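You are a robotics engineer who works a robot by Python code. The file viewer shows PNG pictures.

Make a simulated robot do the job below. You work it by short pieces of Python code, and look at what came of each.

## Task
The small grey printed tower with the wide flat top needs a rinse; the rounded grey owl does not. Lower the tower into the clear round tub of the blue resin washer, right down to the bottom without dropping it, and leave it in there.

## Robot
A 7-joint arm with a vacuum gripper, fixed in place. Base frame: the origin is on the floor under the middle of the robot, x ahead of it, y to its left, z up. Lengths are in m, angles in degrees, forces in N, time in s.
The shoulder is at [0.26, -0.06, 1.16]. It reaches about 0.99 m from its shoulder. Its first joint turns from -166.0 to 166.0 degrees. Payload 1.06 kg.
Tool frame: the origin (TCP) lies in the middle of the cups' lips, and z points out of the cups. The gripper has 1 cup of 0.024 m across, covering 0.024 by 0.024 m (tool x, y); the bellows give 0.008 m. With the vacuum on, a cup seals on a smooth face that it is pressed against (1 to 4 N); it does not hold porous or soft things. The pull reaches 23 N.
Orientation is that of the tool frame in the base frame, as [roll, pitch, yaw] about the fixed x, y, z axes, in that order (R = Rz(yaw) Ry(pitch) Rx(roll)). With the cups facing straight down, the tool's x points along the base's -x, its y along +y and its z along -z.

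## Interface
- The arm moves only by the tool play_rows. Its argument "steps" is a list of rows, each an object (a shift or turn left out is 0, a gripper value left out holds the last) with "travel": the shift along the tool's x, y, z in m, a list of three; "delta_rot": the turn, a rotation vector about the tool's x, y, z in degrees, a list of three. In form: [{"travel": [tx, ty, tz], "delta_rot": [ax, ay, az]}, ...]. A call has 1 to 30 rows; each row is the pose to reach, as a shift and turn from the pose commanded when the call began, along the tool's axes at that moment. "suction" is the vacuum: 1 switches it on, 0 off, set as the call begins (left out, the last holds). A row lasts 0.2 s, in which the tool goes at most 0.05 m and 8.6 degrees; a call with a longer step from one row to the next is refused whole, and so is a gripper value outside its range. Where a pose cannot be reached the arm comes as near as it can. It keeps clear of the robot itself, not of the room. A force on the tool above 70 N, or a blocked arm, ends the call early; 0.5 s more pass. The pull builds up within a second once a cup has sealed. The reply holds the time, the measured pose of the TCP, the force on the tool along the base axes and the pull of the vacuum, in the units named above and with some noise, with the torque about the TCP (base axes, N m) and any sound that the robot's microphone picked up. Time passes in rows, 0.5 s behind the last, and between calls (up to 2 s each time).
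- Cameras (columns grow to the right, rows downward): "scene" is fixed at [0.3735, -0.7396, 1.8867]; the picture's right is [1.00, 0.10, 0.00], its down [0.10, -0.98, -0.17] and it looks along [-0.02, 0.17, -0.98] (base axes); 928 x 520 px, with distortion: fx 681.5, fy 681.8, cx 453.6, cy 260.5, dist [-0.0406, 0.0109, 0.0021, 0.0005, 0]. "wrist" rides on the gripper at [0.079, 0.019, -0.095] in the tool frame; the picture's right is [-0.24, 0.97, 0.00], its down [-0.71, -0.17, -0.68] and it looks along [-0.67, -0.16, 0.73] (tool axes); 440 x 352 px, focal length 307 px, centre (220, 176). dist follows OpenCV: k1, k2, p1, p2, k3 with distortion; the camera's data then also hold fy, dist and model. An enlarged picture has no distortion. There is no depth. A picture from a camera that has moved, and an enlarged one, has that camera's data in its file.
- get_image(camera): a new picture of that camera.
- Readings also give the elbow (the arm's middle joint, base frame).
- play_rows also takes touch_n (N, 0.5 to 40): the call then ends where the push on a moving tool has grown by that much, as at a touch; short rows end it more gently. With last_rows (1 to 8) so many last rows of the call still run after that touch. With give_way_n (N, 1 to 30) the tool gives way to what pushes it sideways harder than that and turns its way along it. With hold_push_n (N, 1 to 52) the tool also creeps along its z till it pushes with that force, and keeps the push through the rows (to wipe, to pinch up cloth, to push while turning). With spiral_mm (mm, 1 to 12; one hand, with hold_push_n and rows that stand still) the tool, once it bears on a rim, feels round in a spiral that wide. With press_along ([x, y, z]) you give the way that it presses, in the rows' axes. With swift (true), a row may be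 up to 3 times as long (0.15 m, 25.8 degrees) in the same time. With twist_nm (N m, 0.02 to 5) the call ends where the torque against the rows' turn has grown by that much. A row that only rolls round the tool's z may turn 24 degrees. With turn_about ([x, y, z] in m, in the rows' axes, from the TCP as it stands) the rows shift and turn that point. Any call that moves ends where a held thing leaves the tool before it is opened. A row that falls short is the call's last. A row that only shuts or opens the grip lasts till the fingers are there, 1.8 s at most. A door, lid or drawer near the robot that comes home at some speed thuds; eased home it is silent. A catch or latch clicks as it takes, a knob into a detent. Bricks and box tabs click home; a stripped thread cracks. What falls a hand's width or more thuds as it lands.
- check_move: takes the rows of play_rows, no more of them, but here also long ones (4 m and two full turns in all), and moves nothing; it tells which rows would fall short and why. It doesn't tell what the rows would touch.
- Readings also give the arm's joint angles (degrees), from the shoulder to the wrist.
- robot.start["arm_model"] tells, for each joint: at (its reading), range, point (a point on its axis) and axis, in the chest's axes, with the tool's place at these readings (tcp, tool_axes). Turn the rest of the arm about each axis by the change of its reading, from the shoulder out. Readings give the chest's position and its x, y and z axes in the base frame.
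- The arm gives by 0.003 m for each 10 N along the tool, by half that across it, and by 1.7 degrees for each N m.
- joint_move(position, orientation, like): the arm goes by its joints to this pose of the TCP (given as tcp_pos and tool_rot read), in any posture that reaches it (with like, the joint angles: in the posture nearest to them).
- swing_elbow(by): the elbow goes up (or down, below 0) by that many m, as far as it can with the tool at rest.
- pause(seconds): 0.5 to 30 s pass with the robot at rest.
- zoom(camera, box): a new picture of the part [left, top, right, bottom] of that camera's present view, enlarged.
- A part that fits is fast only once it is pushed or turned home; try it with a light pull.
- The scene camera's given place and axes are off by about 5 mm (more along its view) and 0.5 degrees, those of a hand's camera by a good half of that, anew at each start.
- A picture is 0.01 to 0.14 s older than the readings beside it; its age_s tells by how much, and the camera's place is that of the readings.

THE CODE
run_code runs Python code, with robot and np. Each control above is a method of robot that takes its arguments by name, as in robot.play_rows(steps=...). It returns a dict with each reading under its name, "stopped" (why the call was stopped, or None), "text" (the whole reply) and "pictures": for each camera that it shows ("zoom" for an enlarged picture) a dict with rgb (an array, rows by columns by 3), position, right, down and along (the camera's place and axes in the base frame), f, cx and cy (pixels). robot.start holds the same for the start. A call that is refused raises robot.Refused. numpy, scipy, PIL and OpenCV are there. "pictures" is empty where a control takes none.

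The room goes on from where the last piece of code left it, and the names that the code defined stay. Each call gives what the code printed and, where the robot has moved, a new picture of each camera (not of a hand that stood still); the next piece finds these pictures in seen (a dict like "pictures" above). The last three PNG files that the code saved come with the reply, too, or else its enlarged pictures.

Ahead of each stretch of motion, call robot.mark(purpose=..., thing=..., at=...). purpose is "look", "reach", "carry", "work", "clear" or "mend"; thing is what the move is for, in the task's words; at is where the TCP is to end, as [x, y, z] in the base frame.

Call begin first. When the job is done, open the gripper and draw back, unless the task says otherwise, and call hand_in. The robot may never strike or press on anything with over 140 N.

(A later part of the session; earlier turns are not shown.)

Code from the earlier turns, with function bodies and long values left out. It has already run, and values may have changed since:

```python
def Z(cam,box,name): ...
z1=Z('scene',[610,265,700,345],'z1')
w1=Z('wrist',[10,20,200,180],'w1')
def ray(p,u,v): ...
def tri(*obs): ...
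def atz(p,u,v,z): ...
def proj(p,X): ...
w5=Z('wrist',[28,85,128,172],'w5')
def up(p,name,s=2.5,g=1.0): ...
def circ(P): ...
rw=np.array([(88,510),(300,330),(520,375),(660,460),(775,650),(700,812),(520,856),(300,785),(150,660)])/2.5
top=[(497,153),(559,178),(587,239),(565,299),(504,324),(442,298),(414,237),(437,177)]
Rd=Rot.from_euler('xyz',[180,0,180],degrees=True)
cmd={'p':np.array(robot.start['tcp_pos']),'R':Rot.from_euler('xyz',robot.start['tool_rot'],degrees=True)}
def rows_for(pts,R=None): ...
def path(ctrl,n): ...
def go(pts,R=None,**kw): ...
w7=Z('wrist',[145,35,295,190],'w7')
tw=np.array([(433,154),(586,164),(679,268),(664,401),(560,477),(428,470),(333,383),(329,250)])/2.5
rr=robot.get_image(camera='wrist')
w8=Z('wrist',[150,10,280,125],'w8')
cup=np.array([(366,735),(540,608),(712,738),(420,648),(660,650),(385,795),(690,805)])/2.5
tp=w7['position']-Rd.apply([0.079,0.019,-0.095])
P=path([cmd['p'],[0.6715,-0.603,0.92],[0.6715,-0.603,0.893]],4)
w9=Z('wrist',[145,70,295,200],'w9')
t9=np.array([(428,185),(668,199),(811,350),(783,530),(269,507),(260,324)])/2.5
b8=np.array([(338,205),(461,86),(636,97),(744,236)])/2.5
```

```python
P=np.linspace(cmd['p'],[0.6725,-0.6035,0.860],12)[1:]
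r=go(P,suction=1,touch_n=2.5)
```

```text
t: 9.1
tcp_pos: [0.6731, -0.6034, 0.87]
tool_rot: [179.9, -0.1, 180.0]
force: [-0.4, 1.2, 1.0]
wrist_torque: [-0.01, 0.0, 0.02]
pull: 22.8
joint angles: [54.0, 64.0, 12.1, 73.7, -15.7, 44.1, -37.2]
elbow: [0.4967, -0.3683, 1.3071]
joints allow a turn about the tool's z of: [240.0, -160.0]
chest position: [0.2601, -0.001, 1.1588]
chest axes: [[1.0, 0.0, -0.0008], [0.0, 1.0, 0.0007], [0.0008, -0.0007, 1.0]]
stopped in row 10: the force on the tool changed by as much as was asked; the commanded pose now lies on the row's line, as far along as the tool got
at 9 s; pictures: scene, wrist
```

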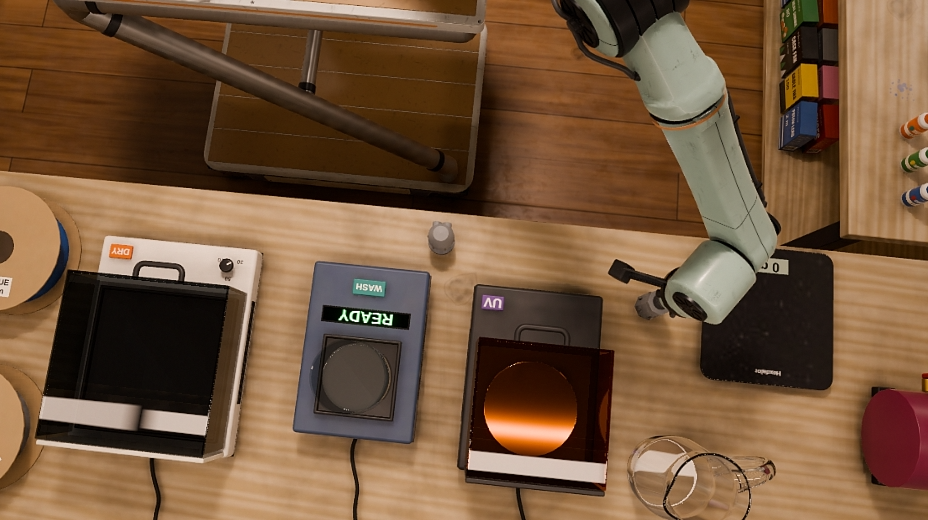

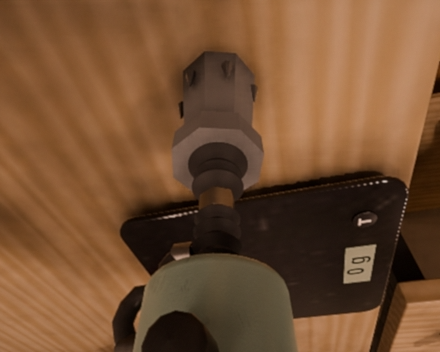

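```python
S=seen['scene']
print('dryer edge',atz(S,262,252,.85).round(3),atz(S,246,292,.85).round(3),atz(S,228,288,1.0).round(3))
cmd['p']=seen['wrist']['position']-Rd.apply([0.079,0.019,-0.095]);print(cmd['p'])
p0=cmd['p'].copy()
wg=Z('wrist',[130,40,310,200],'wg')
P=path([p0,p0+[0,0,.17],p0+[0,0,.29],[0.36,-0.66,1.14],[0.231,-0.756,1.17],[0.231,-0.756,1.07]],24)
print(P.round(3))
print(robot.check_move(steps=rows_for(P))['text'])
```

```text
dryer edge [ 0.058 -0.575  0.85 ] [ 0.043 -0.639  0.85 ] [ 0.066 -0.651  1.   ]
[ 0.6722 -0.6025  0.8691]
wg (352, 440, 3) {'position': array([ 0.5932, -0.5835,  0.9641]), 'right': array([0.2352, 0.9719, 0.0011]), 'down': array([ 0.7105, -0.1728,  0.6821]), 'along': array([ 0.6632, -0.1597, -0.7312]), 'f': 675.8, 'cx': 220.0, 'cy': 299.2, 'age_s': 0.051}
len 0.672 max step 0.0358
[[ 0.672 -0.603  0.873]
 [ 0.672 -0.603  0.884]
 [ 0.672 -0.603  0.903]
 [ 0.671 -0.603  0.928]
 [ 0.668 -0.603  0.957]
 [ 0.662 -0.605  0.99 ]
 [ 0.649 -0.607  1.023]
 [ 0.629 -0.612  1.052]
 [ 0.604 -0.618  1.076]
 [ 0.574 -0.626  1.095]
 [ 0.542 -0.634  1.109]
 [ 0.51  -0.644  1.12 ]
 [ 0.476 -0.654  1.128]
 [ 0.443 -0.665  1.133]
 [ 0.409 -0.676  1.137]
 [ 0.375 -0.689  1.138]
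 [ 0.342 -0.702  1.138]
 [ 0.31  -0.715  1.135]
 [ 0.28  -0.729  1.129]
 [ 0.255 -0.741  1.118]
 [ 0.239 -0.751  1.102]
 [ 0.232 -0.755  1.085]
 [ 0.231 -0.756  1.074]
 [ 0.231 -0.756  1.07 ]]
every row is in reach
at 9 s; pictures: scene, wrist, wg.png
```

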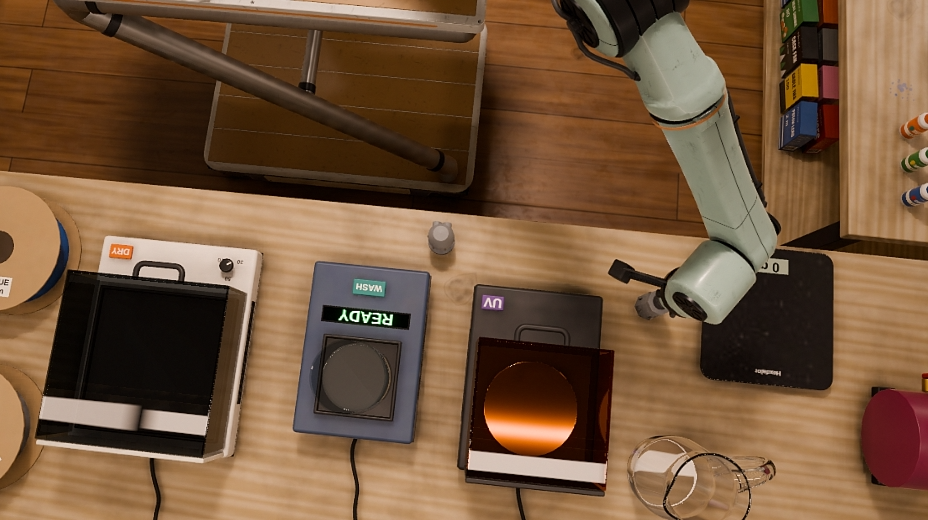

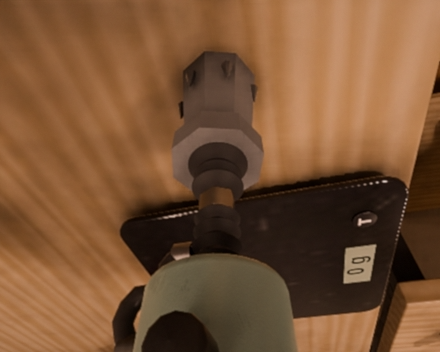

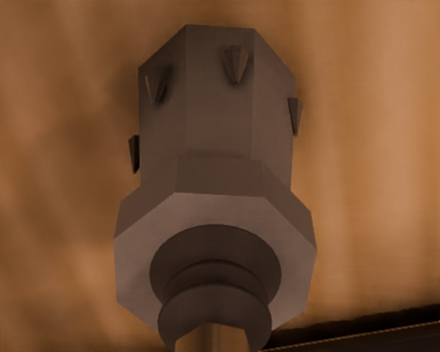

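```python
robot.mark(purpose='carry',thing='small grey printed tower',at=[0.231,-0.756,0.945])
r=go(P)
wa=Z('wrist',[90,0,350,208],'wa');up(wa,'wa',2.5,.65)
```

```text
t: 14.2
tcp_pos: [0.2323, -0.7545, 1.0718]
tool_rot: [-179.8, -0.1, 180.0]
force: [0.4, 0.3, -0.9]
wrist_torque: [0.02, 0.01, 0.0]
pull: 23.2
joint angles: [93.3, 49.7, 12.4, 67.7, -10.6, 63.5, -80.5]
elbow: [0.253, -0.401, 1.3977]
joints allow a turn about the tool's z of: [280.0, -120.0]
chest position: [0.2599, -0.0012, 1.1589]
chest axes: [[1.0, -0.0001, -0.0006], [0.0001, 1.0, 0.0008], [0.0006, -0.0008, 1.0]]
wa (352, 440, 3) {'position': array([ 0.1524, -0.7368,  1.1654]), 'right': array([ 0.2348,  0.972 , -0.002 ]), 'down': array([ 0.7095, -0.17  ,  0.6838]), 'along': array([ 0.6644, -0.162 , -0.7296]), 'f': 519.8, 'cx': 220.0, 'cy': 297.8, 'age_s': 0.046}
at 14 s; pictures: scene, wrist, wa.png
```

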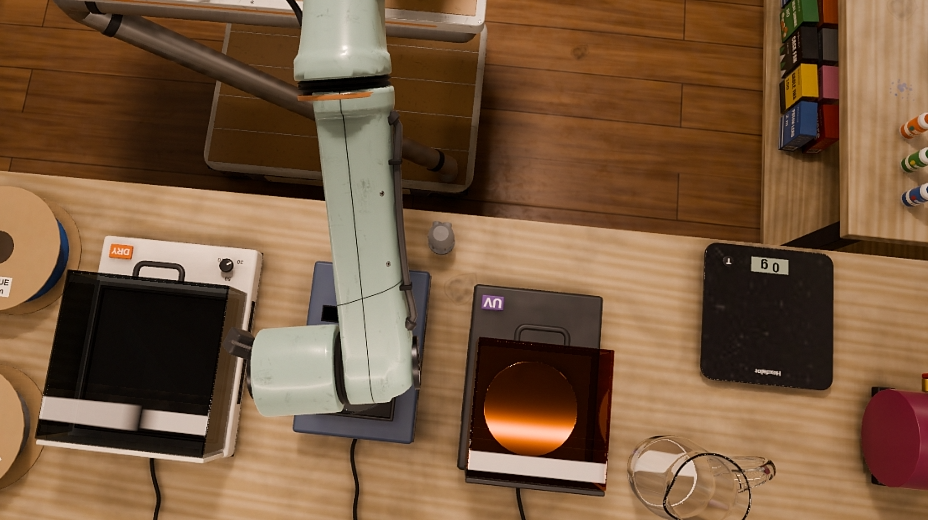

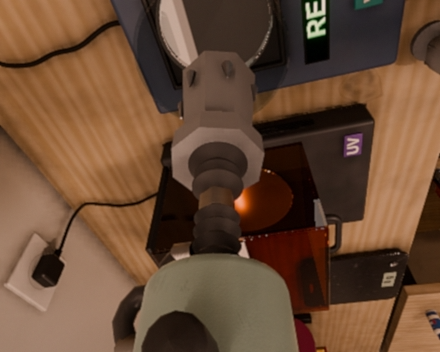

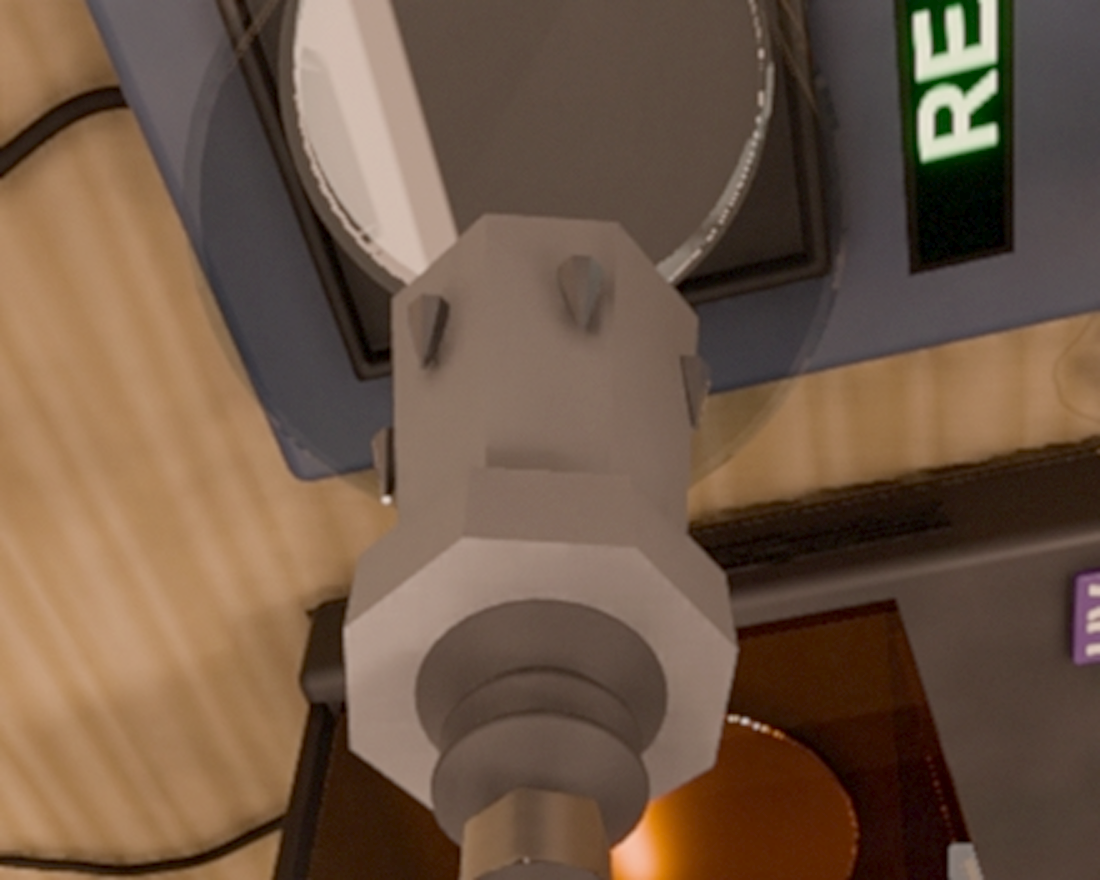

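```python
ra=np.array([(183,200),(213,60),(280,435),(370,503),(695,487),(805,372),(845,220),(820,80)])/2.5
for z in [.955,.96,.965,.97,.975]:
    print(z,circ(np.array([atz(wa,*q,z) for q in ra])),circ(np.array([atz(w5,*q,z) for q in rw])))
print(tri((wa,830/2.5,275/2.5),(w5,1072/2.5,485/2.5)),tri((wa,358/2.5,380/2.5),(w5,525/2.5,603/2.5)))
print(tri((wa,912/2.5,273/2.5),(w1,302,246)),tri((wa,1014/2.5,252/2.5),(w1,325,241)))
ba=np.array([(392,297),(484,214),(616,222),(698,318)])/2.5
for z in [.995,1.0,1.005]: print('foot',z,circ(np.array([atz(wa,*q,z) for q in ba])))
print(wa['position']-Rd.apply([0.079,0.019,-0.095]))
```

```text
0.955 [ 2.370e-01 -7.636e-01  5.390e-02  2.000e-04] [ 2.401e-01 -7.687e-01  5.280e-02  4.000e-04]
0.96 [ 2.350e-01 -7.629e-01  5.260e-02  2.000e-04] [ 2.371e-01 -7.648e-01  5.210e-02  4.000e-04]
0.965 [ 2.330e-01 -7.623e-01  5.130e-02  1.000e-04] [ 2.341e-01 -7.609e-01  5.150e-02  4.000e-04]
0.97 [ 2.310e-01 -7.617e-01  5.000e-02  1.000e-04] [ 2.311e-01 -7.569e-01  5.080e-02  4.000e-04]
0.975 [ 2.29e-01 -7.61e-01  4.87e-02  1.00e-04] [ 2.281e-01 -7.530e-01  5.010e-02  4.000e-04]
(array([ 0.2929, -0.7035,  0.8681]), [0.0008, 0.0008]) (array([ 0.2924, -0.8196,  0.869 ]), [0.0013, 0.0013])
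(array([ 0.3017, -0.6831,  0.8586]), [0.0011, 0.0011]) (array([ 0.3003, -0.66  ,  0.8614]), [0.0006, 0.0006])
foot 0.995 [ 0.2364 -0.7587  0.0228  0.    ]
foot 1.0 [ 0.2339 -0.758   0.0221  0.    ]
foot 1.005 [ 0.2315 -0.7574  0.0214  0.    ]
[ 0.2314 -0.7558  1.0704]
at 14 s; pictures: none, as the robot has not moved
```

```python
tx,ty=0.232,-0.7603
P=path([cmd['p'],[tx,ty,1.04],[tx,ty,1.0],[tx,ty,0.965]],8)
r=go(P)
if not r['stopped'] and r['pull']>15 and abs(r['force'][2])<3:
    P=np.linspace(cmd['p'],[tx,ty,0.921],17)[1:]
    r=go(P,touch_n=3.0)
wb=Z('wrist',[70,0,370,240],'wb');up(wb,'wb',2.5,.65)
```

```text
len 0.105 max step 0.0167
t: 16.1
tcp_pos: [0.2328, -0.7611, 0.9667]
tool_rot: [-179.7, -0.1, 180.0]
force: [-0.4, -0.9, -1.3]
wrist_torque: [0.02, 0.0, -0.02]
pull: 23.0
joint angles: [92.5, 57.7, 10.8, 69.1, -11.4, 54.1, -80.0]
elbow: [0.2485, -0.4315, 1.3474]
joints allow a turn about the tool's z of: [280.0, -120.0]
chest position: [0.2599, -0.0012, 1.1589]
chest axes: [[1.0, 0.0, -0.0006], [0.0, 1.0, 0.0009], [0.0006, -0.0009, 1.0]]
t: 19.1
tcp_pos: [0.2324, -0.7592, 0.9382]
tool_rot: [-179.7, -0.1, 180.0]
force: [0.9, -1.2, -0.1]
wrist_torque: [0.0, -0.01, 0.02]
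pull: 23.0
joint angles: [92.3, 60.1, 10.5, 68.9, -11.6, 51.8, -79.9]
elbow: [0.2519, -0.4376, 1.3336]
joints allow a turn about the tool's z of: [280.0, -120.0]
chest position: [0.2599, -0.0012, 1.1589]
chest axes: [[1.0, 0.0, -0.0006], [0.0, 1.0, 0.0008], [0.0006, -0.0008, 1.0]]
stopped in row 12: the force on the tool changed by as much as was asked; the commanded pose now lies on the row's line, as far along as the tool got
wb (352, 440, 3) {'position': array([ 0.1527, -0.7422,  1.033 ]), 'right': array([ 0.2336,  0.9724, -0.0025]), 'down': array([ 0.7081, -0.1684,  0.6858]), 'along': array([ 0.6663, -0.1619, -0.7279]), 'f': 450.5, 'cx': 220.0, 'cy': 258.1, 'age_s': 0.045}
at 19 s; pictures: scene, wrist, wb.png
```

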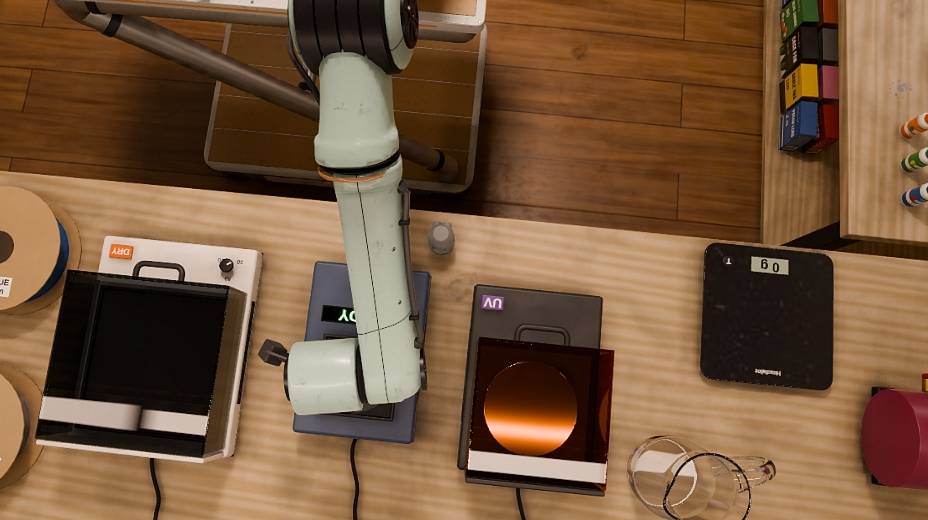

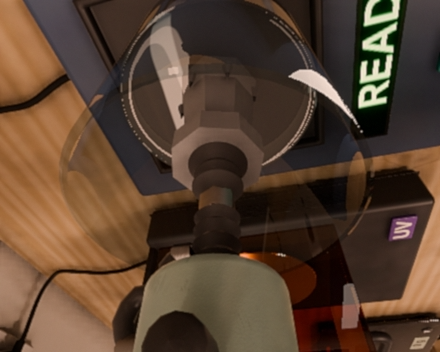

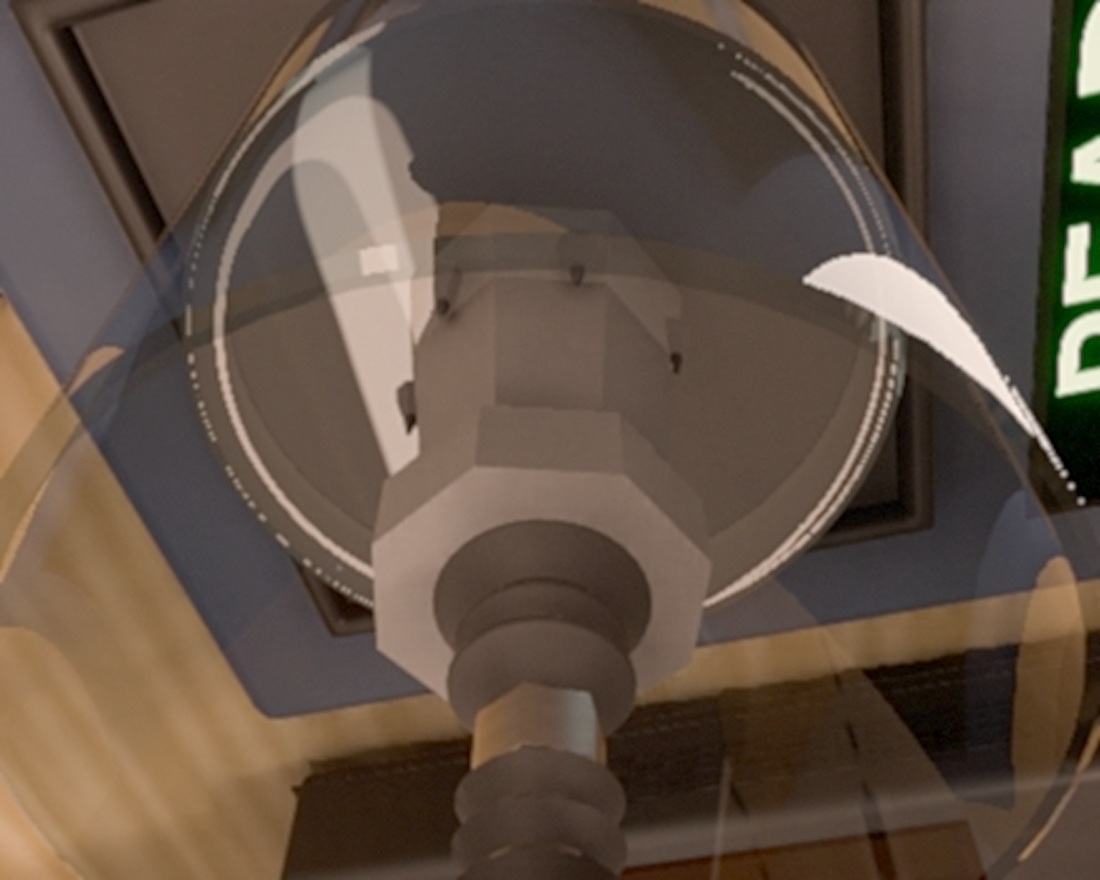

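```python
print(robot.pause(seconds=0.6)['text'])
```

```text
t: 19.7
tcp_pos: [0.2324, -0.7592, 0.9381]
tool_rot: [-179.7, -0.1, 180.0]
force: [0.5, 0.2, 0.3]
mean force: [0.03, 0.29, 0.01]
wrist_torque: [0.01, 0.0, 0.02]
pull: 23.3
joint angles: [92.3, 60.1, 10.4, 69.0, -11.6, 51.8, -79.9]
elbow: [0.2519, -0.4376, 1.3336]
chest position: [0.2599, -0.0012, 1.1589]
chest axes: [[1.0, 0.0, -0.0006], [0.0, 1.0, 0.0008], [0.0006, -0.0008, 1.0]]
at 20 s; pictures: scene, wrist
```

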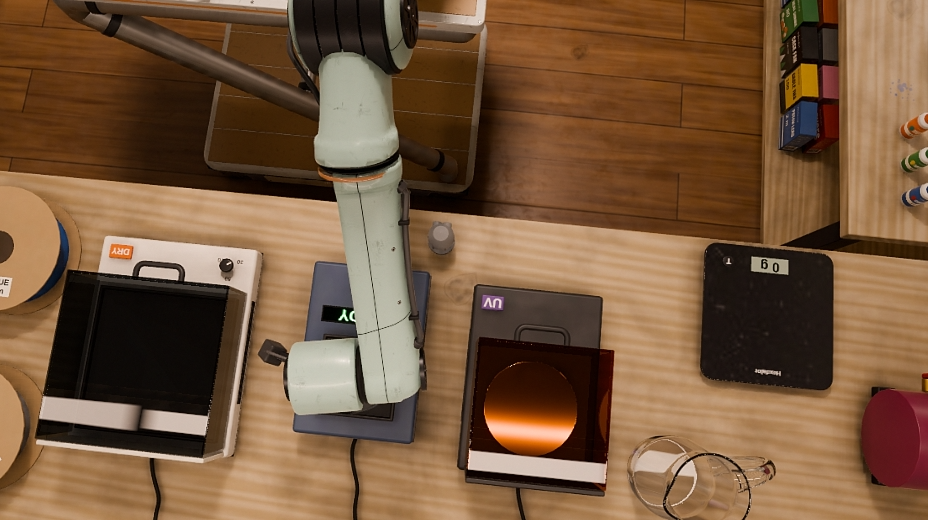

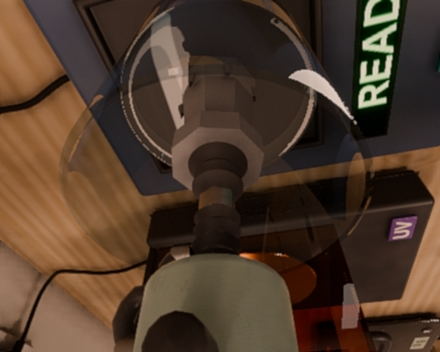

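```python
robot.mark(purpose='clear',thing='small grey printed tower',at=[0.20,-0.61,1.13])
cmd['p']=np.array([tx,ty,0.938]);p0=cmd['p'].copy()
r=go([p0,p0],suction=0)
if r['pull']<1.5:
    P=path([p0,p0+[0,0,.12],p0+[0,0,.18],[0.20,-0.61,1.13]],12)
    r=go(P)
    f1=Z('scene',[280,290,440,450],'f1')
    f2=Z('wrist',[0,0,190,160],'f2');up(f2,'f2',2.5,.7)
```

```text
t: 20.6
tcp_pos: [0.2324, -0.7591, 0.9378]
tool_rot: [-179.8, -0.1, 180.0]
force: [0.7, 0.6, -0.2]
mean force: [-0.18, 0.14, 0.25]
wrist_torque: [0.0, -0.03, -0.04]
pull: 0.1
joint angles: [92.3, 59.9, 10.4, 69.2, -11.6, 51.7, -79.9]
elbow: [0.2517, -0.4367, 1.3357]
joints allow a turn about the tool's z of: [280.0, -120.0]
chest position: [0.2618, -0.0018, 1.16]
chest axes: [[1.0, 0.0, -0.0007], [0.0, 1.0, 0.0016], [0.0007, -0.0016, 1.0]]
len 0.29 max step 0.0308
t: 23.3
tcp_pos: [0.2012, -0.6104, 1.1301]
tool_rot: [-179.7, -0.1, 180.0]
force: [0.0, 0.4, 0.3]
wrist_torque: [0.01, 0.0, -0.01]
pull: 0.0
joint angles: [95.8, 27.0, 8.9, 99.1, -5.1, 54.1, -84.9]
elbow: [0.2445, -0.2835, 1.5125]
joints allow a turn about the tool's z of: [300.0, -130.0]
chest position: [0.2614, -0.0023, 1.1591]
chest axes: [[1.0, 0.0, -0.0007], [0.0, 1.0, 0.0011], [0.0007, -0.0011, 1.0]]
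f1 (518, 928, 3) {'position': array([ 0.3735, -0.7396,  1.8867]), 'right': array([0.9951, 0.0992, 0.    ]), 'down': array([ 0.0977, -0.9801, -0.1726]), 'along': array([-0.0171,  0.1717, -0.985 ]), 'f': 2198.7, 'cx': 767.4, 'cy': -95.2, 'age_s': 0.06}
f2 (352, 440, 3) {'position': array([ 0.121 , -0.5907,  1.2256]), 'right': array([ 0.2357,  0.9718, -0.0026]), 'down': array([ 0.7085, -0.17  ,  0.6849]), 'along': array([ 0.6652, -0.1632, -0.7286]), 'f': 675.8, 'cx': 484.0, 'cy': 387.2, 'age_s': 0.041}
at 23 s; pictures: scene, wrist, f1.png, f2.png
```

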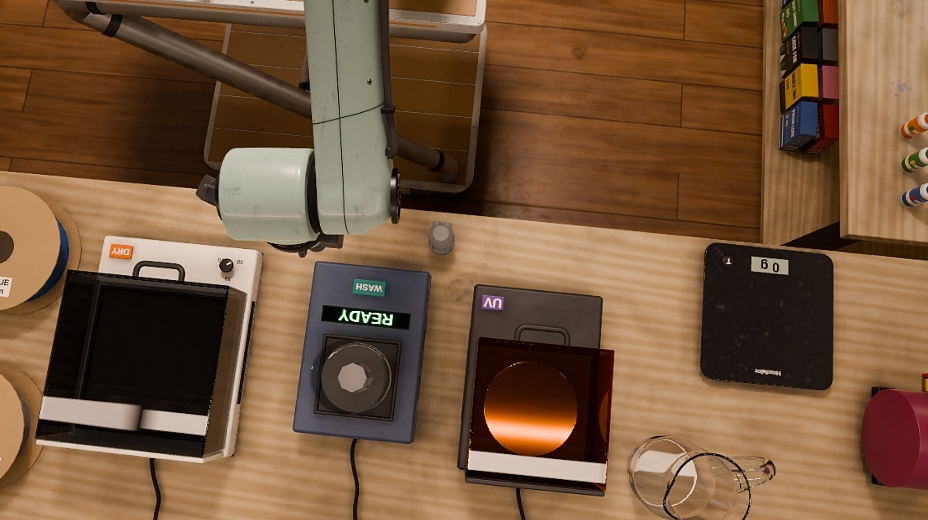

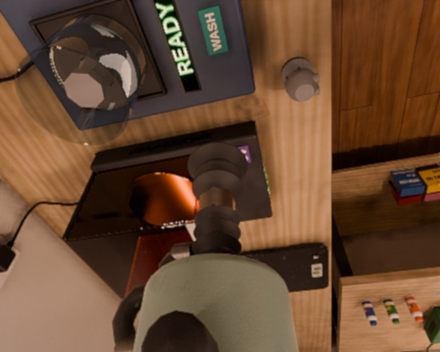

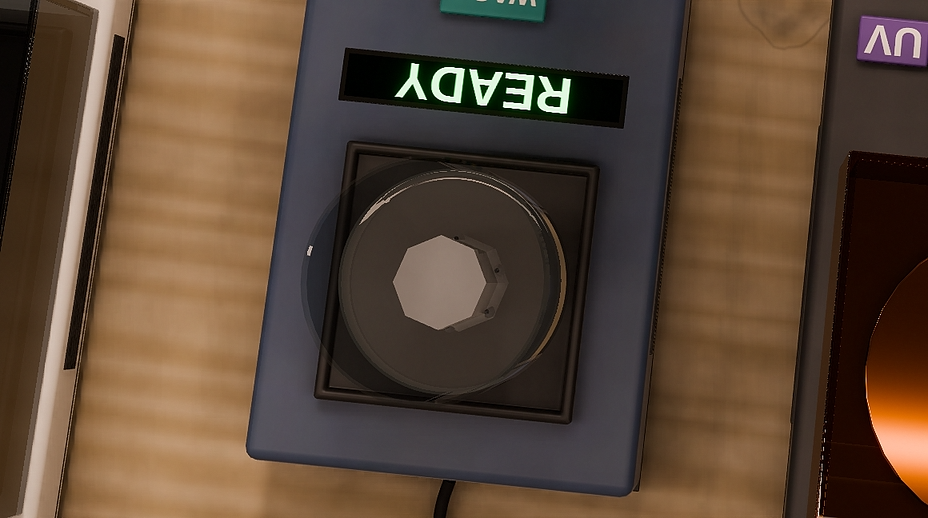

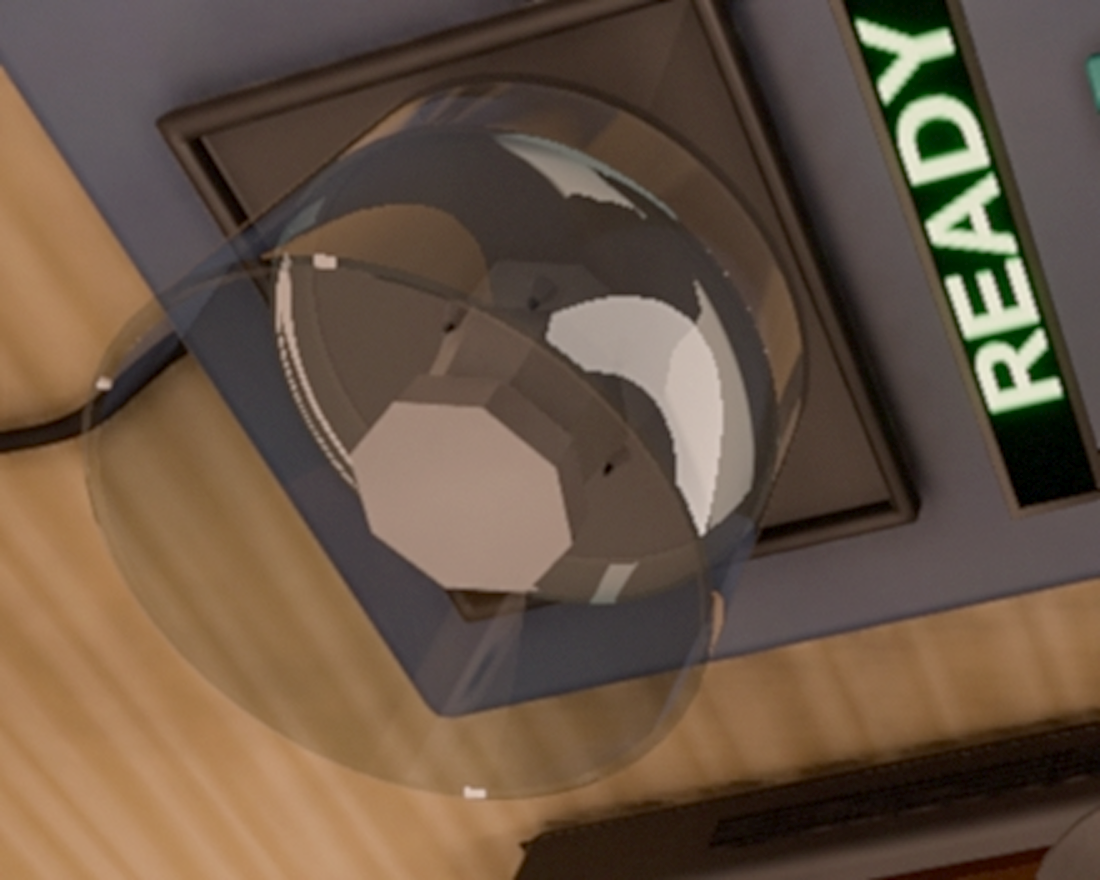

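Request:
hand_in()

```text
Handed in.
```

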